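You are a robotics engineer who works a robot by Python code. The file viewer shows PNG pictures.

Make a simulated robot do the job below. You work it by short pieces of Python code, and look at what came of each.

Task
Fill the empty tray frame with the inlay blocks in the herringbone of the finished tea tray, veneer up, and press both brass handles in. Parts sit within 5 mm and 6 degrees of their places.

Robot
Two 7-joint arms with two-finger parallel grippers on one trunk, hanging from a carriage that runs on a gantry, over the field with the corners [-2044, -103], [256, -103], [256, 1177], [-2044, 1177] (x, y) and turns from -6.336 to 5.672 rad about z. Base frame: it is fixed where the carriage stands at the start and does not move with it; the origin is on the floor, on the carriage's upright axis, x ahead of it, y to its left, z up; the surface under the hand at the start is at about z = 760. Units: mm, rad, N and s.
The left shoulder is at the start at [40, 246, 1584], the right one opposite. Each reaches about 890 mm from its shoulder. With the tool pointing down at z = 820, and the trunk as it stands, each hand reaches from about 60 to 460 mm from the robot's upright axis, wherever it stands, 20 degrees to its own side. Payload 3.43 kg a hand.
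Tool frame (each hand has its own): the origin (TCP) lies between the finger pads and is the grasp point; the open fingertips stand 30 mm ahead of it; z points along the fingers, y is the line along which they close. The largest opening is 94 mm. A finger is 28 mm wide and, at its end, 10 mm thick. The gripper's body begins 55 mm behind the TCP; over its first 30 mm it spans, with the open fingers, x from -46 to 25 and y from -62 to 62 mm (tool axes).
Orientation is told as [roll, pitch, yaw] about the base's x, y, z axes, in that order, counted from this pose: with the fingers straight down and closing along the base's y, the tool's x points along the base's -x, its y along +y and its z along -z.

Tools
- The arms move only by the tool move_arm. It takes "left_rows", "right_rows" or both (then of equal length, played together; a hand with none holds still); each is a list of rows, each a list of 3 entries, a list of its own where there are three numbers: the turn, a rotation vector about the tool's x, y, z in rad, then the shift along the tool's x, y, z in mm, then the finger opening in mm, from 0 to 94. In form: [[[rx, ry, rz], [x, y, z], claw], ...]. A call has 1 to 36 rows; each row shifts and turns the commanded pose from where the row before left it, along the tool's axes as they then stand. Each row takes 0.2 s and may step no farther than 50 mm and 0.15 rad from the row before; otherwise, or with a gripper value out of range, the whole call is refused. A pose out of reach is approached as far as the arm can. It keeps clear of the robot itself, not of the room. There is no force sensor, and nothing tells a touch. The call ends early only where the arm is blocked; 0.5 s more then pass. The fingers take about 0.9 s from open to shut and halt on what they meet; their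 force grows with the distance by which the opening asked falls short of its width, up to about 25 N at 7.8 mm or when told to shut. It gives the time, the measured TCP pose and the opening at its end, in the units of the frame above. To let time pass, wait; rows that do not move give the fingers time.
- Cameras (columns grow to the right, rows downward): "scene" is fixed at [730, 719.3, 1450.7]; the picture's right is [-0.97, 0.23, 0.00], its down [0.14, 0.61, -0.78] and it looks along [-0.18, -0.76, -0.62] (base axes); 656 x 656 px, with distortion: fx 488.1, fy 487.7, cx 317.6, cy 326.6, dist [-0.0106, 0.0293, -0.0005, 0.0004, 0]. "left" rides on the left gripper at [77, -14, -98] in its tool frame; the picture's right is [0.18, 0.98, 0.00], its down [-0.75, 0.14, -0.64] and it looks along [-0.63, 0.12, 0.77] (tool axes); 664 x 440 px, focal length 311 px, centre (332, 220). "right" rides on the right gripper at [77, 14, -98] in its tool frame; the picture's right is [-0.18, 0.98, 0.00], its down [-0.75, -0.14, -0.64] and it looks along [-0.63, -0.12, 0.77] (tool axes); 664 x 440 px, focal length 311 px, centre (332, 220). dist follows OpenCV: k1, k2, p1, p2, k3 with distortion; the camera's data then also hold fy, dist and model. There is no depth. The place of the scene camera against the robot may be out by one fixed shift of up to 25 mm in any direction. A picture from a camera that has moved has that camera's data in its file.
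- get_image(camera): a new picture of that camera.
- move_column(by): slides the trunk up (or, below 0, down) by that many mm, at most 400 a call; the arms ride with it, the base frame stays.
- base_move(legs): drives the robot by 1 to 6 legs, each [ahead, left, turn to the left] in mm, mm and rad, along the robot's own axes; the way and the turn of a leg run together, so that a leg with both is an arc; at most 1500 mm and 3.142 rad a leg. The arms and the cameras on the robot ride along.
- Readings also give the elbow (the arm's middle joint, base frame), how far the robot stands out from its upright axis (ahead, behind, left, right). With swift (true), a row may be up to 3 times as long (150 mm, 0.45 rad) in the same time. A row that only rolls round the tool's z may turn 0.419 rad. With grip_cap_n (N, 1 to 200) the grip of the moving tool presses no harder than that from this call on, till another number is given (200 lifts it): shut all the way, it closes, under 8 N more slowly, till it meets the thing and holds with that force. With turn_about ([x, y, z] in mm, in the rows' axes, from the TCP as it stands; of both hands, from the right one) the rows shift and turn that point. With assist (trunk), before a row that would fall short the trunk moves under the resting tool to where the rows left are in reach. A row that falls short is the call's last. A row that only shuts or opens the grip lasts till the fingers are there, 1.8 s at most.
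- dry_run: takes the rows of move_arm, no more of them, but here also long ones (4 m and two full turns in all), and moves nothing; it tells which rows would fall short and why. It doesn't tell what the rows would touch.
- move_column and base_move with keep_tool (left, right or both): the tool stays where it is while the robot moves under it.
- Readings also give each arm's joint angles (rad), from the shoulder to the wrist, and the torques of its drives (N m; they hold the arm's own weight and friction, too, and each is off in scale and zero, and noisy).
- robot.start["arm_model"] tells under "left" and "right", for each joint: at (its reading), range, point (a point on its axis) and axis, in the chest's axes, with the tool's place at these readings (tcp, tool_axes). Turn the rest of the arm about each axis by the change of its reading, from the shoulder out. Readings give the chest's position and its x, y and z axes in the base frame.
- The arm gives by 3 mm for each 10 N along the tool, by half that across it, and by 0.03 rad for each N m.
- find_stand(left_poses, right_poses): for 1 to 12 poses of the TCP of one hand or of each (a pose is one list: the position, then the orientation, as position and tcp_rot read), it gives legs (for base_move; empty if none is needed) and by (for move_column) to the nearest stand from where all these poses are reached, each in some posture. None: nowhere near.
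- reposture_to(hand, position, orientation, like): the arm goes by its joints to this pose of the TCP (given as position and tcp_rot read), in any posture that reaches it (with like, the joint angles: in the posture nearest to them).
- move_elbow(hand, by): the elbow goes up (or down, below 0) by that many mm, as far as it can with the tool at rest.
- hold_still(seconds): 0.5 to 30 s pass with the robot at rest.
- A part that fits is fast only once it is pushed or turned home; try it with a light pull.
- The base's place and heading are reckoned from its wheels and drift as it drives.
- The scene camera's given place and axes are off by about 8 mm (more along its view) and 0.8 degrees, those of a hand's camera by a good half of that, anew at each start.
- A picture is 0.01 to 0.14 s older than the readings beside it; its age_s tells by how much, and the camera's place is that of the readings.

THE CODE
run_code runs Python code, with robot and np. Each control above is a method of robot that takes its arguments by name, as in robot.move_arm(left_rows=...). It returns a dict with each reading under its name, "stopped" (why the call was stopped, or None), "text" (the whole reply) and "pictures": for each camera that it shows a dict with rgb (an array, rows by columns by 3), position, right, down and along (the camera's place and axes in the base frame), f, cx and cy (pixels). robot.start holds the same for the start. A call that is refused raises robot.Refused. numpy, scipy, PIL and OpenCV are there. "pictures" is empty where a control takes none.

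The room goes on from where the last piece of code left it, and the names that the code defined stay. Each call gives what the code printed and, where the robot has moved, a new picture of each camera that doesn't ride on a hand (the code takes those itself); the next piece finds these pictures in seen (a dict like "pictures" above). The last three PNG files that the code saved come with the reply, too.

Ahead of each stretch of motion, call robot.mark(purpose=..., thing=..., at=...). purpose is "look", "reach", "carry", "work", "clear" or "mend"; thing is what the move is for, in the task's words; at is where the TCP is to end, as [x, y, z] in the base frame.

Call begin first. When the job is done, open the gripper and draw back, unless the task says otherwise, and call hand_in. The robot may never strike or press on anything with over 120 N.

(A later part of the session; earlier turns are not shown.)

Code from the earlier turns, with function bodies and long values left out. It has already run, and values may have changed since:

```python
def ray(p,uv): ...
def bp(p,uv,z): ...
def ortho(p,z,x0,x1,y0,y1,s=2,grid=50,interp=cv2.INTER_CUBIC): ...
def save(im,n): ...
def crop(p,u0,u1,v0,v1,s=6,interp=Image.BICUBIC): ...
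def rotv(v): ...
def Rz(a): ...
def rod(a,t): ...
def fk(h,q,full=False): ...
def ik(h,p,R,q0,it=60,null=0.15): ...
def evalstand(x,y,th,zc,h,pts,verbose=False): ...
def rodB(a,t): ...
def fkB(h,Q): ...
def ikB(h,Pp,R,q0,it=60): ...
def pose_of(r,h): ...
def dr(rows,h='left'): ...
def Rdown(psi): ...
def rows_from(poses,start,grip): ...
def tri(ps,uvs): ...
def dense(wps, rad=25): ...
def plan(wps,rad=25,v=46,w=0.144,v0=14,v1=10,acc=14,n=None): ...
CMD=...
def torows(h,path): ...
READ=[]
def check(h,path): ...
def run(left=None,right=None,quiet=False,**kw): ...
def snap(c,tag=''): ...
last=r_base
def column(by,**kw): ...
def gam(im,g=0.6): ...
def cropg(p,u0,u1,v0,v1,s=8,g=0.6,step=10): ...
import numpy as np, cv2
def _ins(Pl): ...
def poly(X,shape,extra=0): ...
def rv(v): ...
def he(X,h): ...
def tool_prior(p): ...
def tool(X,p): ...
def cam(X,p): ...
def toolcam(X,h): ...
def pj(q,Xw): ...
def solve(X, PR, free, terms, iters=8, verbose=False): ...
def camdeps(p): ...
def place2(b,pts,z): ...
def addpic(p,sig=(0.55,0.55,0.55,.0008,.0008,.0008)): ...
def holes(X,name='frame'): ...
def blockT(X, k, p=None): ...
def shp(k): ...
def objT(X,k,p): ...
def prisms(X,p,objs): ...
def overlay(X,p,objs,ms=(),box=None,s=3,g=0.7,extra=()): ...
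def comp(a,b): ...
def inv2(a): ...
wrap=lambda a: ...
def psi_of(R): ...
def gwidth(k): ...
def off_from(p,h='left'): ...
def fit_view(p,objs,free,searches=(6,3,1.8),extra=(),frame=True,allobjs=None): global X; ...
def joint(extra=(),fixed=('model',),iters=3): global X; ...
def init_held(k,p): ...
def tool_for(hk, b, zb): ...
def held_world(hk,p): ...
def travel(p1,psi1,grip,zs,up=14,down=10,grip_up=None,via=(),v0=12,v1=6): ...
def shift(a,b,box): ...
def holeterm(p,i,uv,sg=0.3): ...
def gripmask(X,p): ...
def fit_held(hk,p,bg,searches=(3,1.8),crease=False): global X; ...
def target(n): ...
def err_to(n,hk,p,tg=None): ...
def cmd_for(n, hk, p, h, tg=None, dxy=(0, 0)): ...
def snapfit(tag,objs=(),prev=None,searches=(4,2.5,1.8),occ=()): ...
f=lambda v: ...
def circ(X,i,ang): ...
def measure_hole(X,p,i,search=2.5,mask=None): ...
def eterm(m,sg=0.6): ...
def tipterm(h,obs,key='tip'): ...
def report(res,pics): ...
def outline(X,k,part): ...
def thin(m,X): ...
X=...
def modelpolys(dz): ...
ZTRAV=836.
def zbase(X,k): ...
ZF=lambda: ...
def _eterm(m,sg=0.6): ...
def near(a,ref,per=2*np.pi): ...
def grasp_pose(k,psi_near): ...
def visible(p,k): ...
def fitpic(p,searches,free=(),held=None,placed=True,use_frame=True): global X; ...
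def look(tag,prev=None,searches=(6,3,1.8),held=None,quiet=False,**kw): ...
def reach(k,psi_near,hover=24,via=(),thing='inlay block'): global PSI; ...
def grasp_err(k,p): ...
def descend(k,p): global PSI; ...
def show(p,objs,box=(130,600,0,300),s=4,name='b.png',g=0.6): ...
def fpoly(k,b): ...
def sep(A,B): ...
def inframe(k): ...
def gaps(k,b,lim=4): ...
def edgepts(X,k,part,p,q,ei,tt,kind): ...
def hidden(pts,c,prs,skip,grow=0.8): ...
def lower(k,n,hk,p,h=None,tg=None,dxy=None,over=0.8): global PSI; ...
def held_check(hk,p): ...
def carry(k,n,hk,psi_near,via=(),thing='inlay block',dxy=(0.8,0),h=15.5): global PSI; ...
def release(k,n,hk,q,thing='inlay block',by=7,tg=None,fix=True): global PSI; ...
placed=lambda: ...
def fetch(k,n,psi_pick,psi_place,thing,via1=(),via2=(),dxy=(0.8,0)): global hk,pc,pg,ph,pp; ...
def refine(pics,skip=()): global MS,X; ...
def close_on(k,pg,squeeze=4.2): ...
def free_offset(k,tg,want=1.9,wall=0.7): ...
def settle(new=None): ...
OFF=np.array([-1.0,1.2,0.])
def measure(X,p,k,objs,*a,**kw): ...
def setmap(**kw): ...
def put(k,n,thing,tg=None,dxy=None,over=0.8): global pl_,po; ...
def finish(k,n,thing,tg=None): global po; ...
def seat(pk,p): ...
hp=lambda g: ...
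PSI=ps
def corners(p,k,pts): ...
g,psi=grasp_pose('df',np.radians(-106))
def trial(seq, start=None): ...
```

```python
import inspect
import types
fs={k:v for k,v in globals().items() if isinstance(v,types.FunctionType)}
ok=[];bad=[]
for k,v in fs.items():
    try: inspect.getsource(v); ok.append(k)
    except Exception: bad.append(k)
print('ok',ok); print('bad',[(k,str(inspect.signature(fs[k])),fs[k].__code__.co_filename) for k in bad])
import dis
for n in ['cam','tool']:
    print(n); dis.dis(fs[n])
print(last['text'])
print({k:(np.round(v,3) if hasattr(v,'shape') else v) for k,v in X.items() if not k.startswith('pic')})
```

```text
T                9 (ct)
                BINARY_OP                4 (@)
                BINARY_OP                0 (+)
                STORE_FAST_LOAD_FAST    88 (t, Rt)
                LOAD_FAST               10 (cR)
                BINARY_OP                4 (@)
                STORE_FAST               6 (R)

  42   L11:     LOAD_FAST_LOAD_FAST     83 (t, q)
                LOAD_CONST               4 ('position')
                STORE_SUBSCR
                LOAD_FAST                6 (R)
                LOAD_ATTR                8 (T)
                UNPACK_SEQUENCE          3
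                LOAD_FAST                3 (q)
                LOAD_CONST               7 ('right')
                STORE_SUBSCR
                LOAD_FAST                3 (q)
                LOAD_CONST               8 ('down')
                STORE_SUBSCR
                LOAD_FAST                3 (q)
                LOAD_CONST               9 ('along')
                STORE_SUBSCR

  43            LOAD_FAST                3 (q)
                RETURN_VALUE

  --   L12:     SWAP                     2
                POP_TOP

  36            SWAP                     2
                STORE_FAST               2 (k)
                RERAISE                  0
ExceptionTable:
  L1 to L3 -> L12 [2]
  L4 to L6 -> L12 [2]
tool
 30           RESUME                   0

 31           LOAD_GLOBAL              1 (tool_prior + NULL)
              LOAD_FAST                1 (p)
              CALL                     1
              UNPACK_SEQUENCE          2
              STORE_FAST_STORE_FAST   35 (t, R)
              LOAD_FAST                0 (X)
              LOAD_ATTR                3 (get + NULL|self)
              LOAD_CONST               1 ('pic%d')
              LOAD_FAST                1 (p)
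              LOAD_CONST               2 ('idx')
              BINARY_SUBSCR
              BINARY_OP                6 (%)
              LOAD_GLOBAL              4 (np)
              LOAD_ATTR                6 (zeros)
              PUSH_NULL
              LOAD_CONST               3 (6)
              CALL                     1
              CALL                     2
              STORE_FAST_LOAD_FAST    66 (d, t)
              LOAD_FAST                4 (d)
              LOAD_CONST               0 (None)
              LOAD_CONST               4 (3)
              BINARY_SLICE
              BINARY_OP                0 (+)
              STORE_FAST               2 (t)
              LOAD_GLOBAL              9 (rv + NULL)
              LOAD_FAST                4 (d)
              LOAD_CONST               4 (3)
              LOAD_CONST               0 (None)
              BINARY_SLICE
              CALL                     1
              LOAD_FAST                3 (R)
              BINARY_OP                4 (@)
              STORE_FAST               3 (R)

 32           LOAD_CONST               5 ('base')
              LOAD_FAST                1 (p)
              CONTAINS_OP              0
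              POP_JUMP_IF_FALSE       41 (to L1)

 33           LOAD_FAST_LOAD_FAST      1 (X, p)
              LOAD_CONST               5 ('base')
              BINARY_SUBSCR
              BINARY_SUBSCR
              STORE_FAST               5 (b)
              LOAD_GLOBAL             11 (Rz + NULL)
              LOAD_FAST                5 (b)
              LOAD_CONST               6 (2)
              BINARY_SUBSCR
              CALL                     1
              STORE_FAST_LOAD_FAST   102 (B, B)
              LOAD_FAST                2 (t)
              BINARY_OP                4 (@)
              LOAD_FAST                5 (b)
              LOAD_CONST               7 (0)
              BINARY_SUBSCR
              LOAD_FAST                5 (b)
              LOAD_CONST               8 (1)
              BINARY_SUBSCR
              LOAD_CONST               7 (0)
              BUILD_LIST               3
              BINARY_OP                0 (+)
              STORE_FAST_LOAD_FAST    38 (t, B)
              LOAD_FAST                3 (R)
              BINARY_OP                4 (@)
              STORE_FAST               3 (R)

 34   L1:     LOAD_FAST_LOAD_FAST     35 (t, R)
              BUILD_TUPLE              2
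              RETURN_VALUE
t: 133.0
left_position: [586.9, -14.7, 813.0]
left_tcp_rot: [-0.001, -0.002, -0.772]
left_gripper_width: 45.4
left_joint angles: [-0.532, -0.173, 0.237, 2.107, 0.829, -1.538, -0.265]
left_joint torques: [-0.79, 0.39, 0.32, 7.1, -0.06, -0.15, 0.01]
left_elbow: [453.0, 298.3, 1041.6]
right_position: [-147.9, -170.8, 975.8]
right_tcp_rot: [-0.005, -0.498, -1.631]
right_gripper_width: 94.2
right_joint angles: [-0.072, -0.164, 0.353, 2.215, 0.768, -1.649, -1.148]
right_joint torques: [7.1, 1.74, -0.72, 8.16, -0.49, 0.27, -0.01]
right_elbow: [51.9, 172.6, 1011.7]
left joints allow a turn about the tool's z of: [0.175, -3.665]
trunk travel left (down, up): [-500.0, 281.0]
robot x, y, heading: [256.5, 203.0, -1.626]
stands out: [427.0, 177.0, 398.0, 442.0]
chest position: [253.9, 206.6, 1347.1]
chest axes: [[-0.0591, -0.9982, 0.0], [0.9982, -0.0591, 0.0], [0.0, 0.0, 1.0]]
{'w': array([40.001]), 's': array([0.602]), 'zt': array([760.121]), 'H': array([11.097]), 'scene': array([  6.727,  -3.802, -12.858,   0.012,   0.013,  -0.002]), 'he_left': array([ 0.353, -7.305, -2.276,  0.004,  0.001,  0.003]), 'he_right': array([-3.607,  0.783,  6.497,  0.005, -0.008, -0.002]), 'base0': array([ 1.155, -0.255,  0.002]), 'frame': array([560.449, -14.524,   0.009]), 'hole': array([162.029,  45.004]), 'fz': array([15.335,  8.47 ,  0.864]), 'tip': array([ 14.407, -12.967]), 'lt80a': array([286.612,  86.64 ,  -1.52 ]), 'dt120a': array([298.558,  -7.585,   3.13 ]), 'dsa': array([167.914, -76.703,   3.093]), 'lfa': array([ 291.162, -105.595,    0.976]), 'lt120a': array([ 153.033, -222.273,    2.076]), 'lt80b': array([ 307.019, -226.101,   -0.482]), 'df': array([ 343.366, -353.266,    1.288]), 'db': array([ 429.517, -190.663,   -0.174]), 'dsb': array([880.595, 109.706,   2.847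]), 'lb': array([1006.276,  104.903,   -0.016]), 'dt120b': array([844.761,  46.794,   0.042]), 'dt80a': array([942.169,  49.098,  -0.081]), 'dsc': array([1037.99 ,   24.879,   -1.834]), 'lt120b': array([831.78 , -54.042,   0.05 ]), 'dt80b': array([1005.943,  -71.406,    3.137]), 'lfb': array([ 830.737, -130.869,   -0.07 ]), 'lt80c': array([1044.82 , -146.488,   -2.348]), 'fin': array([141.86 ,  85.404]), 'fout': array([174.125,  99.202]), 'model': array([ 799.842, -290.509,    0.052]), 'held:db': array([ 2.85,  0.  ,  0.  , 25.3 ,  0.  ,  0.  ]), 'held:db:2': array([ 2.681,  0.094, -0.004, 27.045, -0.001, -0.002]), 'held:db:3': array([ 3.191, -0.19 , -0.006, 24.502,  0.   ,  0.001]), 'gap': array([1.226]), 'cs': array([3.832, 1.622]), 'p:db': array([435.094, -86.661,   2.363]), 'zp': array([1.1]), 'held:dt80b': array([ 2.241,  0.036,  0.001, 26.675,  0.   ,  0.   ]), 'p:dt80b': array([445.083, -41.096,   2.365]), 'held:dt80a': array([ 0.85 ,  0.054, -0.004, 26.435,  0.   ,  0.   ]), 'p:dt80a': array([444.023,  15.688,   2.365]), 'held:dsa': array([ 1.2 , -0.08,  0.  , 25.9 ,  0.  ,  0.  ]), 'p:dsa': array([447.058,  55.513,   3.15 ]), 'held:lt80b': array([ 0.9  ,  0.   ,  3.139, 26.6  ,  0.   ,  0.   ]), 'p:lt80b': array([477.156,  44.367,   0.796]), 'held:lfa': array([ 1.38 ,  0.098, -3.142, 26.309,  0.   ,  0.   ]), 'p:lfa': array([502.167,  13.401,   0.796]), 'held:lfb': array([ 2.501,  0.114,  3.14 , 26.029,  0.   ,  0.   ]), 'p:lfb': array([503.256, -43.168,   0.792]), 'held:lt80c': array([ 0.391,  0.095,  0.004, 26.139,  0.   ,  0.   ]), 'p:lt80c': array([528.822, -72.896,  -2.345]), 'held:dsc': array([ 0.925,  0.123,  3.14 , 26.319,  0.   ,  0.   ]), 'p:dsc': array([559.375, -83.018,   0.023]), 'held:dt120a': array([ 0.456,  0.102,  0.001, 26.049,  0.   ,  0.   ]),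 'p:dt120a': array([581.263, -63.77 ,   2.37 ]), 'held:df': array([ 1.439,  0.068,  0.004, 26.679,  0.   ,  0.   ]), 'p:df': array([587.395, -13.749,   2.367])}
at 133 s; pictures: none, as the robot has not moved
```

```python
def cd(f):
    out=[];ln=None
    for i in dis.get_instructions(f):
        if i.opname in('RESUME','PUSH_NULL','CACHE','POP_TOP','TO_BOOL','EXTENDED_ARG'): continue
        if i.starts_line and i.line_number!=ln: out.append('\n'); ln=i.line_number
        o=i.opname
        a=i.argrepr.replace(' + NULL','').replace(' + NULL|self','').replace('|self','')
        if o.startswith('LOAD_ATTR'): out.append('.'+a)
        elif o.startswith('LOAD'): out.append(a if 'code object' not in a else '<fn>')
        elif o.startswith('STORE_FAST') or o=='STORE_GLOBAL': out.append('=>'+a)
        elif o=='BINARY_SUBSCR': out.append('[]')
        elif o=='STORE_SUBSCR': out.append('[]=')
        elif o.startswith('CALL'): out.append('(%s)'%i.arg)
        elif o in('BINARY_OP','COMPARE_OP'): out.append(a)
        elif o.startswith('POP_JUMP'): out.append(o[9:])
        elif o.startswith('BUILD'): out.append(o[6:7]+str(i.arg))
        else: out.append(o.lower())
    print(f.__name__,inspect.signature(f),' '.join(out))
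for n in ['tool_prior','camdeps','fitpic','look','reach','descend','grasp_pose','grasp_err','carry','lower']: cd(fs[n]); print()
```

```text
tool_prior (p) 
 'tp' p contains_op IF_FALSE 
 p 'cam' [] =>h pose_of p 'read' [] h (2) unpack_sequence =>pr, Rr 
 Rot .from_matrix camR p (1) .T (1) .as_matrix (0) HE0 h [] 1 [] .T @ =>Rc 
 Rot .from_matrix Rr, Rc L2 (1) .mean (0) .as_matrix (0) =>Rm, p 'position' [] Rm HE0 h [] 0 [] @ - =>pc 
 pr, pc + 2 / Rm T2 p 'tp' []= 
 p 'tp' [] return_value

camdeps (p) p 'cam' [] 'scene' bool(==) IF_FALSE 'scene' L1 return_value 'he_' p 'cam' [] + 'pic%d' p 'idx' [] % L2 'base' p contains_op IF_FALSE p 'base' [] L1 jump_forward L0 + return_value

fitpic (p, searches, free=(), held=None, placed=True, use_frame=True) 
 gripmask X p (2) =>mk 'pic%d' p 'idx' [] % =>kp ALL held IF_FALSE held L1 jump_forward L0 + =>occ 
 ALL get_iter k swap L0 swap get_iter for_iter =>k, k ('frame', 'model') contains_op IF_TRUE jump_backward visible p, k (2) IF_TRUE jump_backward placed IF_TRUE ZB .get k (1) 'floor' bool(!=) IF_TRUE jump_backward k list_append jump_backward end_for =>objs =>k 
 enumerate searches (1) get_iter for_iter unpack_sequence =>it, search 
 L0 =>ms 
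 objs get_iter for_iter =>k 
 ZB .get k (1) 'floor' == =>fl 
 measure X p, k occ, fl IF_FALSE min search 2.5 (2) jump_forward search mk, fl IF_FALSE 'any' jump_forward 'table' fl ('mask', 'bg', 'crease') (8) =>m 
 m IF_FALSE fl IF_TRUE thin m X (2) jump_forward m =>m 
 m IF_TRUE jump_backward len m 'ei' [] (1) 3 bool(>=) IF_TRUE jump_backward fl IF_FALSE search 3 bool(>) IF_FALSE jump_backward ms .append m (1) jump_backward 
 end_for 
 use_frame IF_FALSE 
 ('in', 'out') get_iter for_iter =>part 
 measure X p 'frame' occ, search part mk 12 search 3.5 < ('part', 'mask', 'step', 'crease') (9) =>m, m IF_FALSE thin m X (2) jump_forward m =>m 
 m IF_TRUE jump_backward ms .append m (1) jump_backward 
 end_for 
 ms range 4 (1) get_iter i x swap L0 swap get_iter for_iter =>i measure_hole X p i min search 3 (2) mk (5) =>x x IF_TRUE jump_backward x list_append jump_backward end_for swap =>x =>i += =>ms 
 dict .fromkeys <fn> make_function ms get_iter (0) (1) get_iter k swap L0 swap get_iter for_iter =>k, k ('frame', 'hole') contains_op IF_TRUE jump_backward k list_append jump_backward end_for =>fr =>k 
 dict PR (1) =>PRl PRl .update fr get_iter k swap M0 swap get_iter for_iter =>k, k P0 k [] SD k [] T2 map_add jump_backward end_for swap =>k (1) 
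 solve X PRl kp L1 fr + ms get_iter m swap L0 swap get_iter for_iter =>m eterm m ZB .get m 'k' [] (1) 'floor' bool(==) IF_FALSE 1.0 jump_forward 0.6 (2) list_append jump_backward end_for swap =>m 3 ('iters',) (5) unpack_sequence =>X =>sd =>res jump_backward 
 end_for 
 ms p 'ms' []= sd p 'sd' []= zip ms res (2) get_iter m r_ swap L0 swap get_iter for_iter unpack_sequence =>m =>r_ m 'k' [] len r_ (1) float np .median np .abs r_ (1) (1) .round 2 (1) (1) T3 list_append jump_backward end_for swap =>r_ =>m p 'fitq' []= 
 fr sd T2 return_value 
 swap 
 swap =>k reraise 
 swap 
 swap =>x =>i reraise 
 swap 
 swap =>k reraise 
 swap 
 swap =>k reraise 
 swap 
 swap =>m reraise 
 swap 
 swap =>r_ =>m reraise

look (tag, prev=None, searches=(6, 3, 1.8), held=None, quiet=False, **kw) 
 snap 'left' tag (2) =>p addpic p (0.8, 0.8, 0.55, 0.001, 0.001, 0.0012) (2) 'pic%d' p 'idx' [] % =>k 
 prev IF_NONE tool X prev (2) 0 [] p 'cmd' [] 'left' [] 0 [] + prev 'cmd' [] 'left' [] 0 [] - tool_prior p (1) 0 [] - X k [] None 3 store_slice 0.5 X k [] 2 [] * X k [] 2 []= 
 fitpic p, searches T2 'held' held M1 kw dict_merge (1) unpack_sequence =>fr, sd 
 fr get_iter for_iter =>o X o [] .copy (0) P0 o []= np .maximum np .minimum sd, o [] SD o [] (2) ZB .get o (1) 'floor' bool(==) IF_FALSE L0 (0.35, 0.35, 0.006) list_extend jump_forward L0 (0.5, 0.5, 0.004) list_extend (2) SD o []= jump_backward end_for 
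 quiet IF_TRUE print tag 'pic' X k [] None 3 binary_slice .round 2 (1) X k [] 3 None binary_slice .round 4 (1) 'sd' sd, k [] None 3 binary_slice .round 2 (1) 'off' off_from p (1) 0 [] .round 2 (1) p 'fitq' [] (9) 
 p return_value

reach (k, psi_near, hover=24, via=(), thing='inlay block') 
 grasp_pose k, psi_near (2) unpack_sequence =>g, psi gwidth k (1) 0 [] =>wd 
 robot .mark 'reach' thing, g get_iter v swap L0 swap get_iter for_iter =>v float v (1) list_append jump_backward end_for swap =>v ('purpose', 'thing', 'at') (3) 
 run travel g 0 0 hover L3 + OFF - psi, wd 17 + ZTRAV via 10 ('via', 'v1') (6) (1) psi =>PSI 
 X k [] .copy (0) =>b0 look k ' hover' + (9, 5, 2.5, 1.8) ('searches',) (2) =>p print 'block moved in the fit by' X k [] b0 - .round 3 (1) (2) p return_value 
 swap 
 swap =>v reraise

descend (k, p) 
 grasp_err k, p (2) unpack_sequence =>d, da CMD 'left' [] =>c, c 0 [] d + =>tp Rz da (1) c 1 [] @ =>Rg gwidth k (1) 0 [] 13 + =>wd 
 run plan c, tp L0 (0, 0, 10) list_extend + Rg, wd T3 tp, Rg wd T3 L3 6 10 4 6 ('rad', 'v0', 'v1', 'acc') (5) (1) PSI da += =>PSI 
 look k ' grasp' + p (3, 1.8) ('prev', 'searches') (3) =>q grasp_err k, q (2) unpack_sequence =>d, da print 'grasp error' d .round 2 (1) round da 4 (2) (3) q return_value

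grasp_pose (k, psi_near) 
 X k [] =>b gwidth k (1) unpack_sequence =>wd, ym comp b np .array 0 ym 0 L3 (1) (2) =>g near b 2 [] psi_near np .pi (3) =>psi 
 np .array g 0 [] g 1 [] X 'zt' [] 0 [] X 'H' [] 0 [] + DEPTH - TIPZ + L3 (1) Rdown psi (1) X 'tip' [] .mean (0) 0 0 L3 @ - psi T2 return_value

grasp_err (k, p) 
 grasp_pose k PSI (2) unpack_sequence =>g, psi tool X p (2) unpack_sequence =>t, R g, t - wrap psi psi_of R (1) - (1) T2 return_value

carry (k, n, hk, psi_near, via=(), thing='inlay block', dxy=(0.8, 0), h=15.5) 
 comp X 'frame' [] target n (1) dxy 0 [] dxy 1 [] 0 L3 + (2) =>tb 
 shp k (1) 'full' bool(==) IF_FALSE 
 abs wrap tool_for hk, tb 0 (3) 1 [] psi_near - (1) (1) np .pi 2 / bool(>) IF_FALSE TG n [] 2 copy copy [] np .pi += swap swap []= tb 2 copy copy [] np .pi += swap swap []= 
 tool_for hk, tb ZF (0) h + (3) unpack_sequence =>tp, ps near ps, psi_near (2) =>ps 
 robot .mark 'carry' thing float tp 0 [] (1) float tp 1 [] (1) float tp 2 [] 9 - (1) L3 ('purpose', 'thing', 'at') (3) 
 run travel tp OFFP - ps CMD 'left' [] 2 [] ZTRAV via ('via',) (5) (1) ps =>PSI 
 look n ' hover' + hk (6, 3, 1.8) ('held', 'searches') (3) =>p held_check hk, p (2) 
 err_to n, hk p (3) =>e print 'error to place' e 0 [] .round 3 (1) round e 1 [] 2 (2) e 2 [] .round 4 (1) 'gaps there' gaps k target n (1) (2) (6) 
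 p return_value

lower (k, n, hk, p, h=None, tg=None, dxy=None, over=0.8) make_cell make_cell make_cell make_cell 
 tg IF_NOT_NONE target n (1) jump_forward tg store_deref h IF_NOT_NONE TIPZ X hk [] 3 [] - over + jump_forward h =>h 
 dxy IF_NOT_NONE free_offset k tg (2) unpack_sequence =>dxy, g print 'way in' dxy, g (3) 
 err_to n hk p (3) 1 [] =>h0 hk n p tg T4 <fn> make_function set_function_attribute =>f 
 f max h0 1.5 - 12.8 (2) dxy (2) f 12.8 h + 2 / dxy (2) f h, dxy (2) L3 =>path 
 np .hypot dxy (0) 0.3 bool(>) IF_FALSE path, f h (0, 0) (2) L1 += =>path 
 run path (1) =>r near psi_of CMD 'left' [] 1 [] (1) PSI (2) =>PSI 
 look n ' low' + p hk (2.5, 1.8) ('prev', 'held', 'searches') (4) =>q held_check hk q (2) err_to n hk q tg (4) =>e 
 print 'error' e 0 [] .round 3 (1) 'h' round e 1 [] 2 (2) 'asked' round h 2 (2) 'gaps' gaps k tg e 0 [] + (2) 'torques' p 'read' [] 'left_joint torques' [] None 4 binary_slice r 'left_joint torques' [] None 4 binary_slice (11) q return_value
at 133 s; pictures: none, as the robot has not moved
```

```python
seq=[((846,48),3),((595,36),-44),((882,110),-16),((616,57),1),((283,87),-84),((647,46),46),((150,-223),-61),((666,8),46),((833,-54),3),((666,-48),-134),((1007,105),-1),((688,-84),-134)]
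poses=[[[x,y,797],[0,0,float(np.radians(a))]] for (x,y),a in seq]
try:
    r=robot.find_stand(left_poses=[p[0]+p[1] for p in poses]); print(r['text'])
except Exception as e: print(e)
print(robot.start['arm_model']['left'])
```

```text
legs: [[21.9, 3.5, 0.0]]
by: -100.0
{'at': [0.21747, 0.00297, -0.03211, 1.52873, 0.05637, -1.7462, -0.02461], 'range': [[-1.15192, 2.96706], [-0.40143, 2.56563], [-2.56563, 2.56563], [0.03491, 2.51327], [-1.46608, 1.46608], [-2.00713, 2.00713], [-3.00197, 3.00197]], 'point': [[40.0, 173.2, 0.0], [40.0, 246.2, 0.0], [61.9, 246.5, -99.2], [143.6, 246.2, -324.1], [427.6, 237.3, -305.5], [504.6, 239.2, -291.9], [504.6, 239.2, -346.9]], 'axis': [[0.0, -1.0, 0.0], [0.9764, 0.0, 0.2158], [-0.2158, -0.003, 0.9764], [-0.0307, -0.9995, -0.0098], [-0.1745, -0.0043, 0.9846], [0.0248, -0.9997, 0.0], [-0.0001, 0.0, 1.0]], 'slides': [False, False, False, False, False, False, False], 'tcp': [504.6, 239.2, -481.9], 'tool_axes': [[-1.0, -0.0001, -0.0001], [-0.0001, 1.0, 0.0], [0.0001, 0.0, -1.0]]}
at 133 s; pictures: scene
```

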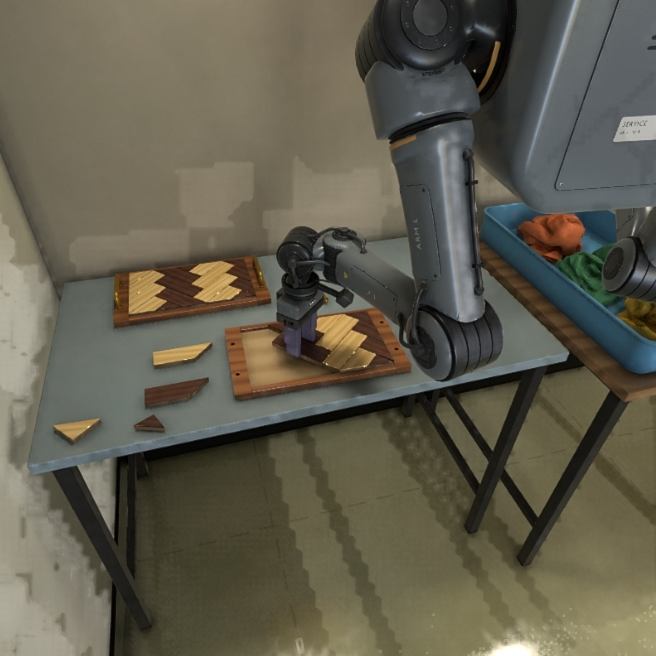

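```python
print(trial([((846,48),3,None),((595,36),-44,(680,-40))]))
print(trial([((882,110),-16,None),((616,57),1,(700,-30))]))
print(trial([((283,87),-84,(450,-30)),((647,46),46,(470,-40))]))
for a in (0,1,2,3,4,5):
    r=robot.find_stand(left_poses=[p[0]+p[1] for p in poses[2*a:2*a+2]]); print(a,r['text'].replace('\n',' '))
def qs(base,zc,pts,q0):
    P=np.array([Rz(-base[2])@(np.array(p)-[base[0],base[1],zc]) for p,a in pts]); R=np.array([Rz(-base[2])@Rdown(np.radians(a)) for p,a in pts])
    Q,err,mm,pp_=ikB('left',P,R,q0)
    for (p,a),q,e,m,el in zip(pts,Q,err,mm,pp_): print(p,a,q.round(2),round(e,1),'marg',m.min().round(2),'elbow(chest)',el[3].round())
pts=[((x,y,800),a) for (x,y),a in seq]
q0=last['left_joint angles']
for b in [(254,206,-1.629),(254,296,-1.629),(254,250,-1.35)]:
    print(b); qs(b,1345,pts,q0)
```

```text
left hand would fall short: row 6, 7 (row 6: the arm would meet the robot's body; short by 29.0 mm and 0.105 rad; another posture of the arm reaches the last pose; with assist the robot looks for a place from which the rows are in reach)
left hand would fall short: row 5, 6, 7 (row 5: the arm would meet the robot's body; short by 169.0 mm and 0.105 rad; another posture of the arm reaches the last pose; with assist the robot looks for a place from which the rows are in reach)
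left hand would fall short: row 8 (row 8: the arm would meet the robot's body; short by 23.0 mm and 0.0 rad; another posture of the arm reaches the last pose; with assist the robot looks for a place from which the rows are in reach)
0 legs: [] by: 0.0
1 legs: [] by: 0.0
2 legs: [] by: 0.0
3 legs: [[21.9, 3.5, 0.0]] by: -100.0
4 legs: [] by: 0.0
5 legs: [] by: -200.0
(254, 206, -1.629)
(846, 48, 800) 3 [-0.05 -0.02  1.15  1.65  0.77 -1.63 -0.24] 0.0 marg 0.38 elbow(chest) [  35.  267. -340.]
(595, 36, 800) -44 [-0.48 -0.4   0.46  2.11  1.04 -1.43 -0.77] 14.0 marg 0.0 elbow(chest) [ -81.  126. -294.]
(882, 110, 800) -16 [-0.03  0.03  1.36  1.58  0.72 -1.62 -0.73] 0.0 marg 0.39 elbow(chest) [  38.  287. -338.]
(616, 57, 800) 1 [-0.37 -0.4   0.64  2.1   1.19 -1.43 -0.31] 60.8 marg 0.0 elbow(chest) [ -52.  131. -307.]
(283, 87, 800) -84 [-0.11  0.46 -1.36  2.02  0.57 -1.54  0.98] 0.0 marg 0.46 elbow(chest) [  12.  370. -316.]
(647, 46, 800) 46 [-0.35 -0.37  0.65  2.05  1.19 -1.5   0.51] 0.0 marg 0.03 elbow(chest) [ -48.  142. -312.]
(150, -223, 800) -61 [ 0.29 -0.23 -0.65  1.15 -0.03 -1.52  1.28] 0.0 marg 0.17 elbow(chest) [ 158.  150. -304.]
(666, 8, 800) 46 [-0.34 -0.24  0.57  1.99  1.08 -1.56  0.74] 0.0 marg 0.16 elbow(chest) [ -48.  182. -322.]
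(833, -54, 800) 3 [ 0.    0.05  0.92  1.56  0.7  -1.62  0.06] 0.0 marg 0.39 elbow(chest) [  59.  288. -337.]
(666, -48, 800) -134 [-0.3  -0.14  0.48  1.92  0.86 -1.6  -2.08] 0.0 marg 0.26 elbow(chest) [ -34.  212. -330.]
(1007, 105, 800) -1 [ 0.1   0.43  1.48  1.06  0.69 -1.47 -0.56] 0.0 marg 0.54 elbow(chest) [  74.  415. -294.]
(688, -84, 800) -134 [-0.21 -0.09  0.53  1.83  0.7  -1.62 -1.94] 0.0 marg 0.31 elbow(chest) [  -5.  230. -337.]
(254, 296, -1.629)
(846, 48, 800) 3 [ 0.01  0.06  0.97  1.55  0.69 -1.61  0.02] 0.0 marg 0.39 elbow(chest) [  61.  293. -336.]
(595, 36, 800) -44 [-0.41 -0.1   0.21  1.99  0.91 -1.56 -0.29] 0.0 marg 0.3 elbow(chest) [ -67.  218. -322.]
(882, 110, 800) -16 [ 0.01  0.08  1.15  1.52  0.68 -1.61 -0.49] 0.0 marg 0.4 elbow(chest) [  56.  302. -335.]
(616, 57, 800) 1 [-0.41 -0.16  0.32  2.    0.98 -1.56  0.32] 0.0 marg 0.24 elbow(chest) [ -67.  203. -320.]
(283, 87, 800) -84 [-0.18  0.31 -1.01  1.94  0.5  -1.58  0.7 ] 0.0 marg 0.42 elbow(chest) [  -4.  325. -328.]
(647, 46, 800) 46 [-0.34 -0.14  0.41  1.95  0.96 -1.59  1.05] 0.0 marg 0.26 elbow(chest) [ -45.  212. -328.]
(150, -223, 800) -61 [ 0.64 -0.31 -0.52  0.64 -0.35 -1.32  1.49] 0.0 marg 0.09 elbow(chest) [ 252.  129. -239.]
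(666, 8, 800) 46 [-0.25 -0.08  0.43  1.86  0.86 -1.62  1.14] 0.0 marg 0.33 elbow(chest) [ -15.  233. -336.]
(833, -54, 800) 3 [ 0.14  0.15  0.79  1.37  0.66 -1.58  0.23] 0.0 marg 0.43 elbow(chest) [ 109.  318. -325.]
(666, -48, 800) -134 [-0.15 -0.04  0.44  1.76  0.54 -1.62 -1.69] 0.0 marg 0.36 elbow(chest) [  19.  246. -340.]
(1007, 105, 800) -1 [ 0.21  0.46  1.31  0.97  0.67 -1.43 -0.38] 0.0 marg 0.58 elbow(chest) [ 108.  423. -282.]
(688, -84, 800) -134 [-0.04 -0.    0.5   1.65  0.35 -1.62 -1.56] 0.0 marg 0.39 elbow(chest) [  54.  260. -340.]
(254, 250, -1.35)
(846, 48, 800) 3 [ 0.05  0.06  0.64  1.53  0.67 -1.61  0.09] 0.0 marg 0.4 elbow(chest) [  80.  287. -335.]
(595, 36, 800) -44 [-0.39  0.03 -0.05  1.96  0.75 -1.58 -0.1 ] 0.0 marg 0.43 elbow(chest) [ -60.  253. -325.]
(882, 110, 800) -16 [ 0.04  0.08  0.82  1.51  0.66 -1.61 -0.41] 0.0 marg 0.4 elbow(chest) [  75.  295. -335.]
(616, 57, 800) 1 [-0.41 -0.02  0.04  1.98  0.81 -1.57  0.52] 0.0 marg 0.38 elbow(chest) [ -67.  241. -323.]
(283, 87, 800) -84 [-0.09  0.3  -1.23  1.9   0.46 -1.6   0.68] 0.0 marg 0.41 elbow(chest) [  20.  317. -332.]
(647, 46, 800) 46 [-0.34 -0.03  0.12  1.93  0.81 -1.59  1.23] 0.0 marg 0.38 elbow(chest) [ -43.  241. -330.]
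(150, -223, 800) -61 [ 0.63 -0.4  -0.72  0.48 -0.27 -1.26  1.41] 141.6 marg 0.0 elbow(chest) [ 238.   95. -231.]
(666, 8, 800) 46 [-0.22  0.    0.14  1.83  0.74 -1.62  1.28] 0.0 marg 0.39 elbow(chest) [  -5.  251. -337.]
(833, -54, 800) 3 [ 0.21  0.11  0.47  1.33  0.63 -1.56  0.29] 0.0 marg 0.44 elbow(chest) [ 138.  297. -322.]
(666, -48, 800) -134 [-0.11 -0.    0.17  1.73  0.36 -1.62 -1.51] 0.0 marg 0.39 elbow(chest) [  33.  251. -340.]
(1007, 105, 800) -1 [ 0.35  0.37  0.97  0.96  0.66 -1.43 -0.33] 0.0 marg 0.58 elbow(chest) [ 161.  394. -282.]
(688, -84, 800) -134 [ 0.01  0.01  0.22  1.6   0.21 -1.61 -1.42] 0.0 marg 0.39 elbow(chest) [  73.  256. -339.]
at 133 s; pictures: scene
```

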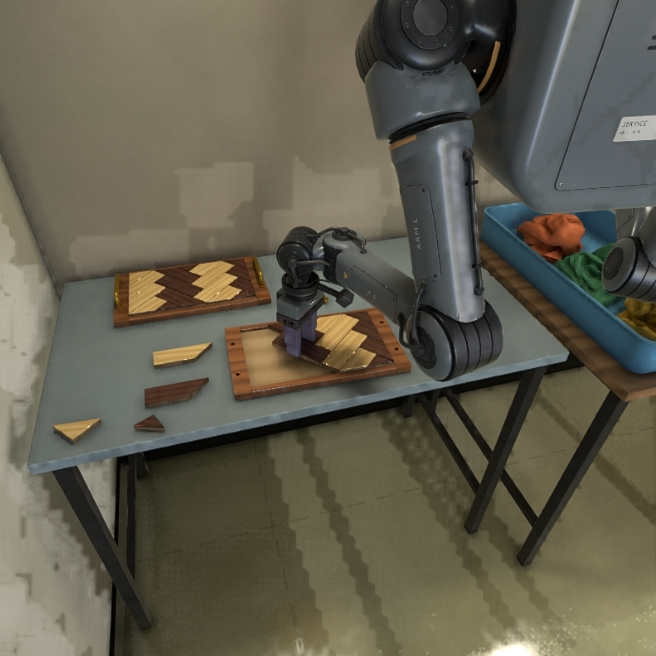

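```python
k='dt120b'; g,psi=grasp_pose(k,np.radians(3)); wd=gwidth(k)[0]
robot.mark(purpose='reach',thing='long dark inlay block',at=[float(v) for v in g])
run(travel(g+[0,-80,24]-OFF,psi,wd+17,ZTRAV,v1=10)); PSI=psi
r0=last
r1=robot.base_move(legs=[[-79.9,-4.7,0]]); last=r1
print(r1['text'])
for key in ('left_position','right_position','left_elbow','right_elbow','chest position','robot x, y, heading','left_tcp_rot','right_tcp_rot'):
    print(key,(np.array(r1[key])-np.array(r0[key])).round(3))
```

```text
left t 135.3 n 9 cmd [846.5 -34.4 821.5] d [-1.  -0.5  0.9] drot [ 0.003 -0.001  0.004] w 55.0 q [-0.045, 0.112, 0.885, 1.59, 0.93, -1.7, -0.136] chest [253.8, 206.7, 1347.1] {"left joints allow a turn about the tool's z of": [4.538, -3.491]}
t: 136.8
left_position: [847.7, 45.1, 822.8]
left_tcp_rot: [0.003, -0.003, 0.046]
left_gripper_width: 55.0
left_joint angles: [-0.045, 0.112, 0.885, 1.59, 0.93, -1.698, -0.138]
left_joint torques: [3.8, 9.02, 0.9, 7.04, -0.08, -0.16, 0.02]
left_elbow: [558.8, 223.6, 1010.7]
right_position: [-148.5, -91.5, 974.8]
right_tcp_rot: [-0.005, -0.498, -1.631]
right_gripper_width: 94.2
right_joint angles: [-0.072, -0.164, 0.353, 2.215, 0.768, -1.649, -1.148]
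right_joint torques: [7.27, 1.54, -0.78, 8.02, -0.49, 0.29, 0.05]
right_elbow: [52.4, 252.5, 1007.9]
trunk travel left (down, up): [-500.0, 281.0]
robot x, y, heading: [255.7, 287.7, -1.634]
stands out: [427.0, 94.0, 652.0, 442.0]
chest position: [254.4, 285.5, 1346.1]
chest axes: [[-0.0592, -0.9982, 0.0003], [0.9982, -0.0592, 0.0001], [0.0, 0.0003, 1.0]]
left_position [ 2.2 80.   0.4]
right_position [-0.4 79.1 -1. ]
left_elbow [ 0.  83.  -3.1]
right_elbow [ 0.5 79.9 -3.8]
chest position [ 0.6 78.8 -1. ]
robot x, y, heading [-0.7   84.7   -0.008]
left_tcp_rot [ 0.    -0.002  0.   ]
right_tcp_rot [0. 0. 0.]
at 137 s; pictures: scene
```

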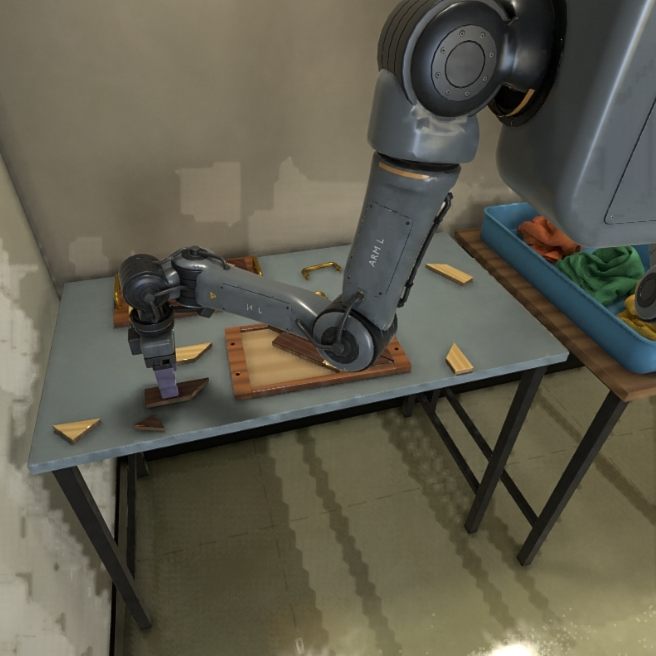

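```python
for h in CMD: CMD[h]=(CMD[h][0]+[0.4,79.8,0],CMD[h][1],CMD[h][2])
READ.append((dict(CMD),last))
k='dt120b'; b0=X[k].copy(); ph=look(k+' hover',searches=(9,5,2.5,1.8)); print('moved',(X[k]-b0).round(3))
show(ph,[k,'lt120b','dsb','frame']+placed(),box=(0,664,0,440),s=2.5)
print(trial([((595,36),-44,None),((882,110),-16,None),((616,57),1,None)]))
print(trial([((616,57),1,None),((283,87),-84,(450,20)),((647,46),46,(470,0))]))
print(trial([((647,46),46,None),((150,-223),-61,None)]))
```

```text
dt120b hover pic [-0.1  -0.44 -0.86] [ 0.0002  0.0001 -0.0001] sd [0.39 0.33 0.28] off [-0.06 -0.73  0.74] [('dt120b', 27, 0.12), ('lt120b', 46, 0.09)]
moved [0.051 0.2   0.003]
Traceback (most recent call last):
  File "code76", line 4, in <module>
    show(ph,[k,'lt120b','dsb','frame']+placed(),box=(0,664,0,440),s=2.5)
    ~~~~^^^^^^^^^^^^^^^^^^^^^^^^^^^^^^^^^^^^^^^^^^^^^^^^^^^^^^^^^^^^^^^^
  File "code3", line 3, in crop
    return np.array(Image.fromarray(p['rgb'][v0:v1,u0:u1]).resize(((u1-u0)*s,(v1-v0)*s),interp))
                    ~~~~~~~~~~~~~~~~~~~~~~~~~~~~~~~~~~~~~~~~~~~~~^^^^^^^^^^^^^^^^^^^^^^^^^^^^^^
TypeError: 'float' object cannot be interpreted as an integer
at 137 s; pictures: none, as the robot has not moved
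```

```python
show(ph,[k,'lt120b','dsb','frame']+placed(),box=(0,664,0,440),s=2)
print(trial([((595,36),-44,None),((882,110),-16,None),((616,57),1,None)]))
print(trial([((616,57),1,None),((283,87),-84,(450,20)),((647,46),46,(470,0))]))
print(trial([((647,46),46,None),((150,-223),-61,None)]))
print(grasp_err(k,ph))
for n in ('C2','C1','D1','D2','D3','D4'): print(n,target(n).round(2),comp(X['frame'],target(n)).round(2))
```

```text
every row is in reach
every row is in reach
every row is in reach
(array([ -1.28928685,   2.3307485 , -24.74301181]), np.float64(-0.0016615697097668303))
C2 [34.12 49.5  -0.79] [594.14  35.27  -0.78]
C1 [55.33 70.71  3.14] [615.17  56.66   3.15]
D1 [86.64 59.4   0.79] [646.58  45.62   0.79]
D2 [105.03  21.21  -2.36] [665.29   7.59  -2.35]
D3 [105.03 -35.36  -2.36] [665.78 -48.97  -2.35]
D4 [126.24 -70.71  -2.36] [687.29 -84.15  -2.35]
at 137 s; pictures: scene, b.png
```

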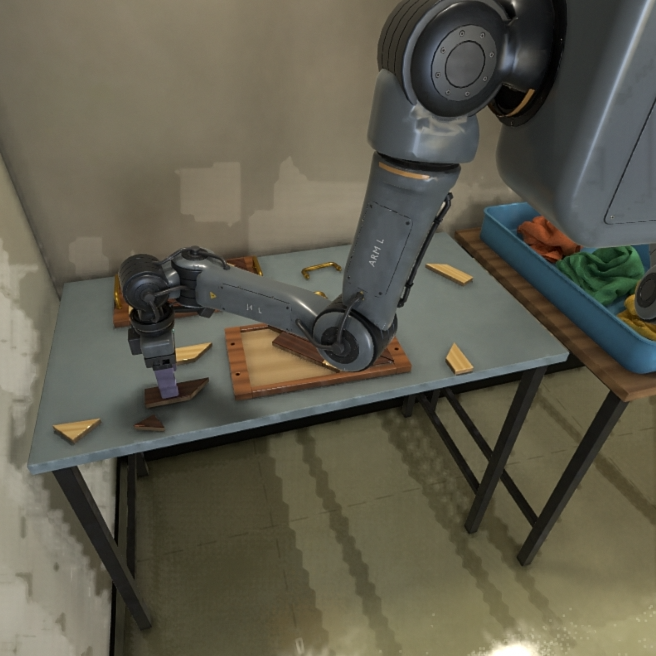

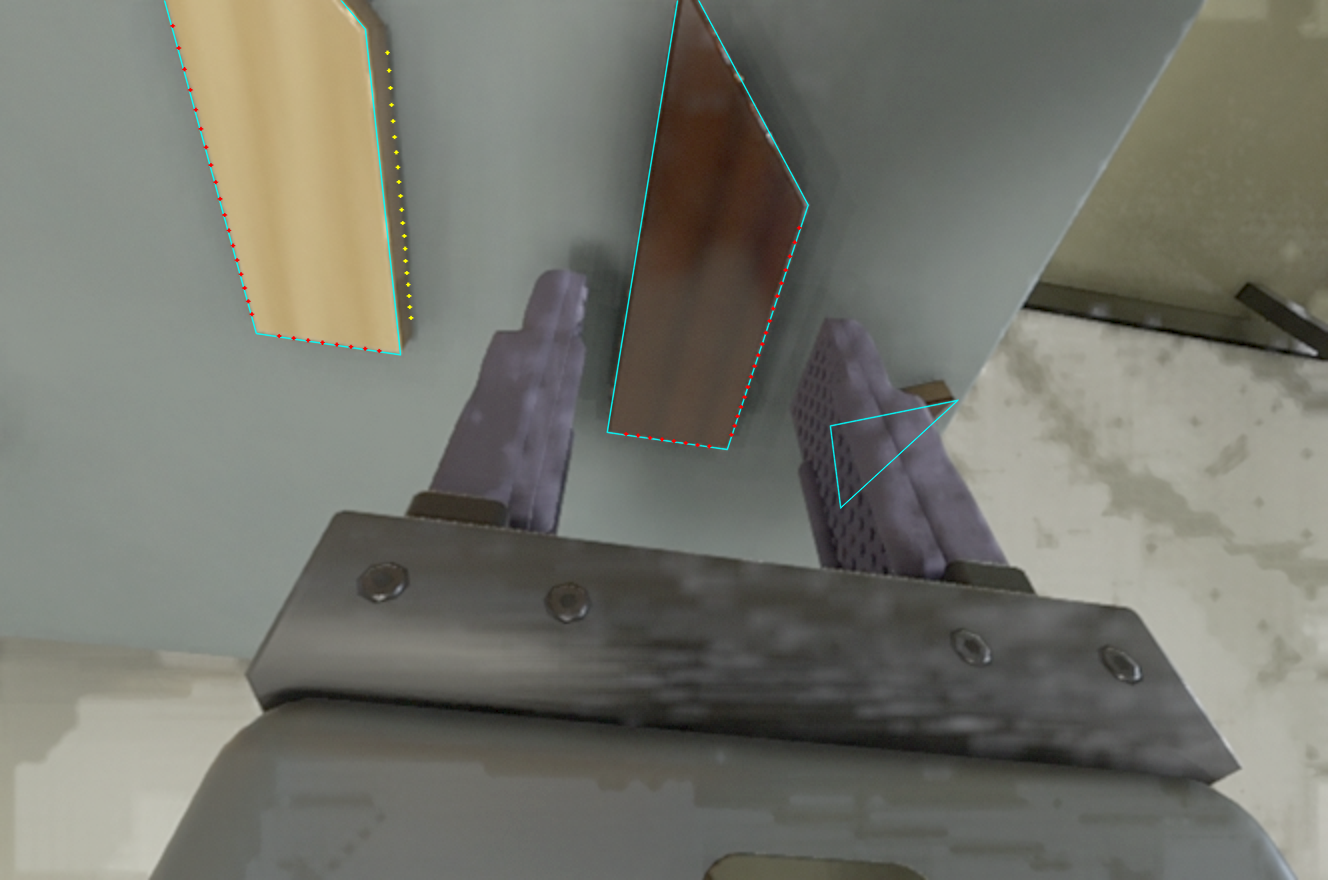

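```python
pg=descend(k,ph); d,da=grasp_err(k,pg)
if np.abs(d).max()>2 or abs(da)>0.03: show(pg,[k]); raise RuntimeError('off at the grasp')
hk,pc=close_on(k,pg)
show(pc,[hk],box=(230,520,0,290),s=3,name='a.png')
if abs(last['left_gripper_width']-gwidth(k)[0])>1.5: raise RuntimeError('grip width is off')
pp=carry(k,'C2',hk,np.radians(-44),thing='long dark inlay block',dxy=(1.5,0))
show(pp,[hk]+placed()+['frame'],s=3,box=(60,664,0,300))
```

```text
left t 138.1 n 4 cmd [845.6  47.8 796.8] d [0.2 0.6 1.1] drot [ 0.005 -0.003  0.006] w 51.9 q [0.016, 0.072, 0.956, 1.524, 0.901, -1.602, -0.183] chest [254.2, 284.8, 1346.4] {"left joints allow a turn about the tool's z of": [4.712, -3.665]}
dt120b grasp pic [ 0.1  -0.63 -0.42] [ 0.0002 -0.     -0.0002] sd [0.37 0.33 0.21] off [ 0.05 -0.07  0.72] [('dt120b', 31, 0.14), ('lt120b', 53, 0.08)]
grasp error [-0.15 -0.55  0.02] 0.0001
left t 138.9 n 1 cmd [845.6  47.8 796.8] d [0.1 0.5 1.1] drot [ 0.005 -0.001  0.006] w 38.6 q [0.016, 0.072, 0.956, 1.524, 0.901, -1.602, -0.182] chest [254.1, 284.7, 1346.4] {"left joints allow a turn about the tool's z of": [4.712, -3.665]}
dt120b closed pic [ 0.19 -0.64 -0.52] [ 0.0002 -0.0001 -0.    ] sd [0.37 0.33 0.21] off [-0.02 -0.18  0.53] [('dt120b', 14, 0.1), ('lt120b', 53, 0.06)]
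prior [ 0.976 -0.    -3.144 26.182  0.     0.   ]
held:dt120b [ 0.892  0.138 -3.142 26.201  0.     0.   ] [0.1   0.06  0.001 0.171 0.001 0.001] 49 0.16
depth 5.5 width 38.6
left t 141.4 n 10 cmd [597.9  33.6 822.3] d [-1.1  0.8  1.8] drot [0.001 0.002 0.005] w 38.6 q [-0.473, -0.073, 0.211, 2.082, 0.778, -1.62, -0.141] chest [254.1, 284.7, 1346.3] {"left joints allow a turn about the tool's z of": [1.396, -3.491]}
C2 hover pic [ 0.12 -0.68  0.21] [-0.0009  0.0003 -0.0011] sd [0.38 0.07 0.19] off [-1.44 -0.76  1.4 ] [('p:lfa', 9, 0.11), ('p:df', 5, 0.06), ('frame', 16, 0.75), ('frame', 41, 0.16)]
in-hand change [0.102 0.032 0.012 0.004 0.002 0.002] 16 0.12
error to place [ 1.654 -1.806  0.005] 16.7 [0.0025 0.001  1.    ] gaps there {'B1': 1.97, 'B2': 1.42, 'C3': 0.72, '+y': 1.15}
at 141 s; pictures: scene, a.png, b.png
```

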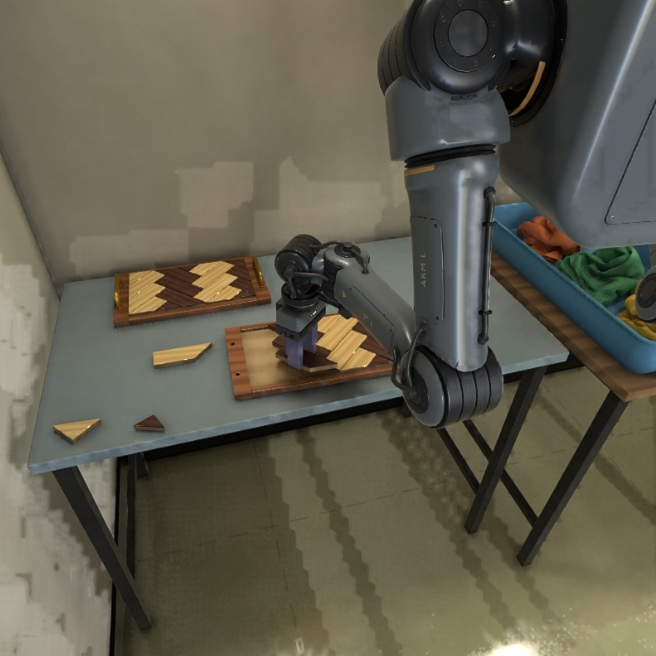

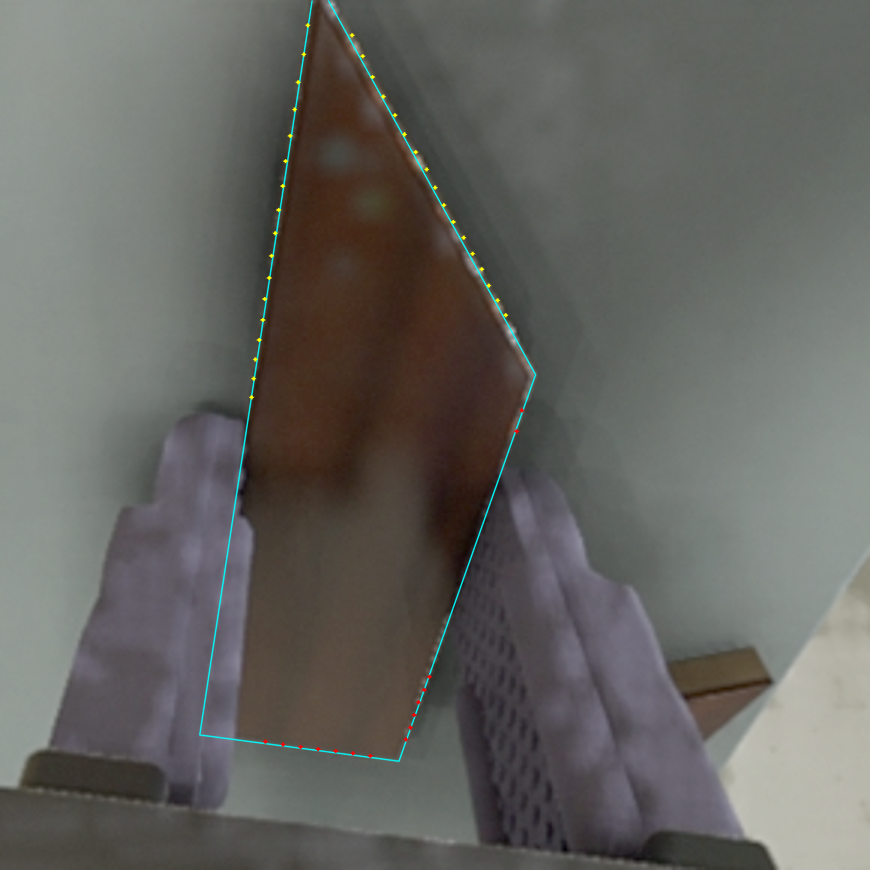

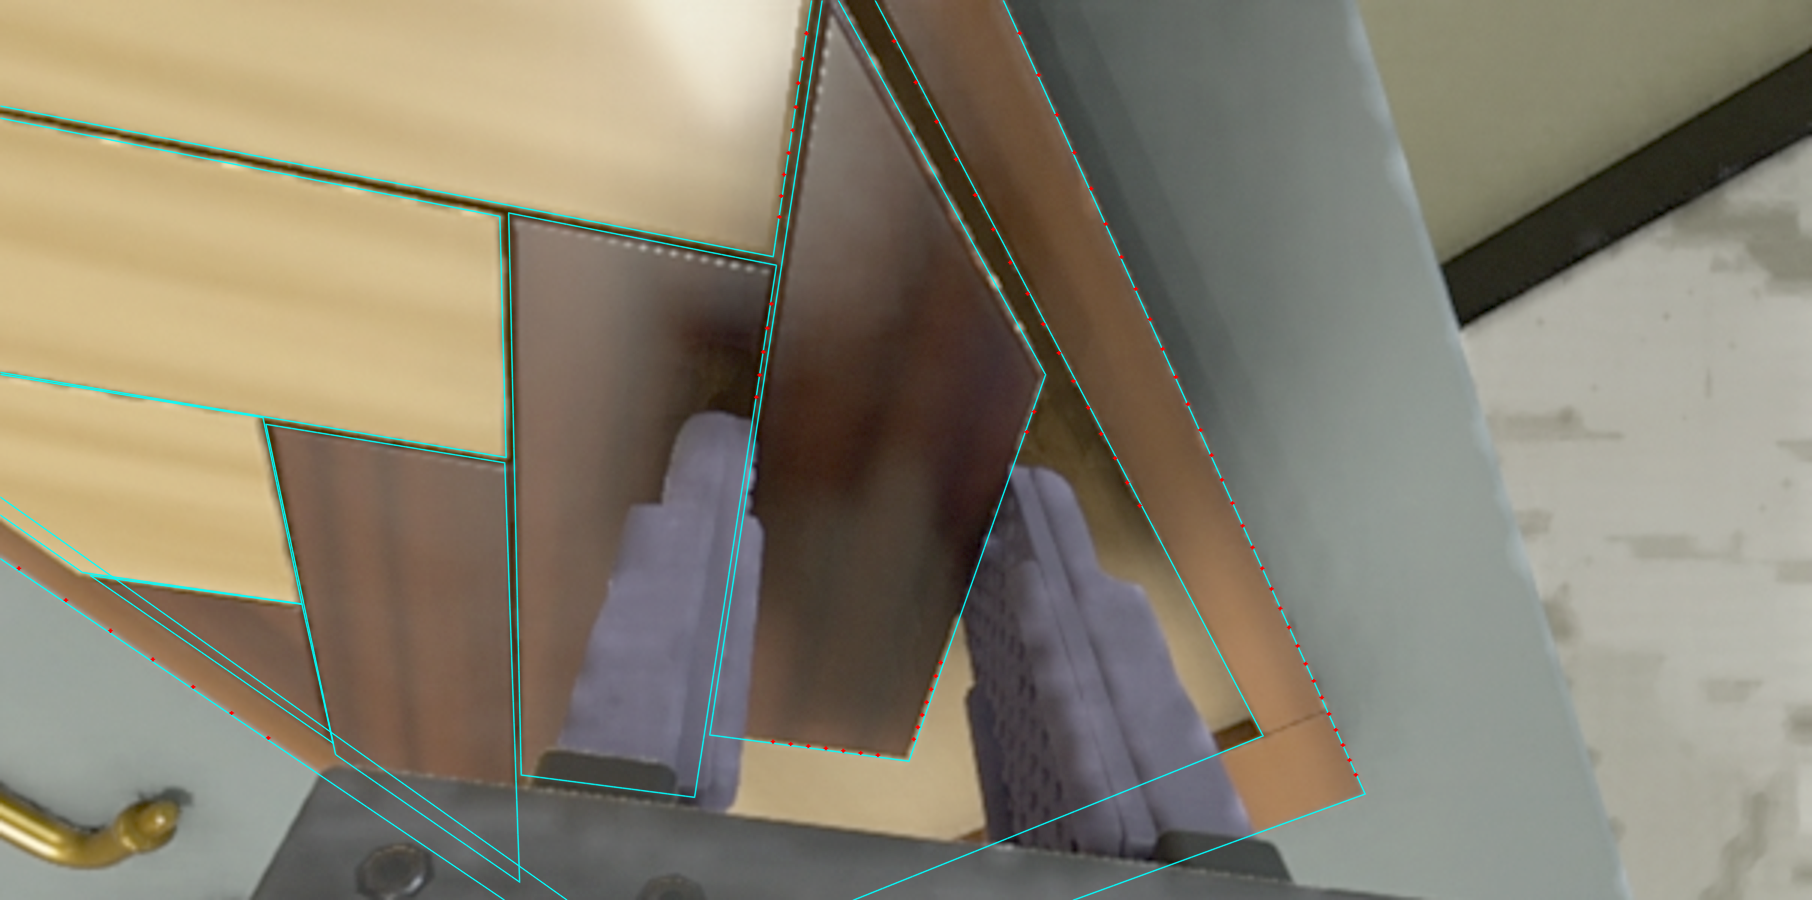

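```python
put('dt120b','C2','long dark inlay block',tg=target('C2')+[-0.2,0.3,0])
```

```text
way in (1.4, 0.2) {'B1': 2.73, 'B2': 2.62, 'C3': 1.93, '+y': 0.65}
left t 142.6 n 4 cmd [596.   35.6 811.9] d [-1.4 -0.1  0.6] drot [ 0.001 -0.003  0.004] w 38.6 q [-0.466, -0.101, 0.225, 2.054, 0.771, -1.583, -0.166] chest [253.9, 284.7, 1346.2] {"left joints allow a turn about the tool's z of": [1.222, -3.491]}
C2 low pic [ 0.01 -0.58  0.52] [-0.0005  0.0001  0.0007] sd [0.8  0.07 0.18] off [-1.43 -1.12  0.86] [('frame', 11, 0.95), ('frame', 40, 0.08)]
in-hand change [0.094 0.036 0.012 0.002 0.002 0.002] 16 0.12
error [ 0.182 -0.252  0.001] h 5.76 asked 6.3 gaps {'B1': 1.94, 'B2': 1.42, 'C3': 0.75, '+y': 1.11} torques [0.2, 1.29, 0.82, 7.51] [0.23, 1.16, 0.57, 7.34]
C2 open pic [-0.25 -0.6   0.45] [-0.0007  0.0002  0.0002] sd [0.58 0.07 0.18] off [-1.48 -1.15  0.8 ] [('p:dt120b', 30, 0.05), ('frame', 7, 0.84), ('frame', 40, 0.11)]
C2 lies at [ 0.239 -0.534  0.004] gaps {'B1': 2.59, 'B2': 1.0, 'C3': 0.42, '+y': 1.71}
map {'A4': [1.5, -0.3], 'A3': [0.6, -0.2], 'A2': [0.0, 0.1], 'A1': [0.6, 0.3], 'B1': [-0.0, 0.2], 'B2': [-0.8, 0.1], 'B3': [-0.1, 0.1], 'B4': [-0.3, 1.3], 'C5': [-0.4, 2.2], 'C4': [0.4, 0.1], 'C3': [0.0, 0.7], 'C2': [0.2, -0.5]}
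at 143 s; pictures: scene, b.png
```

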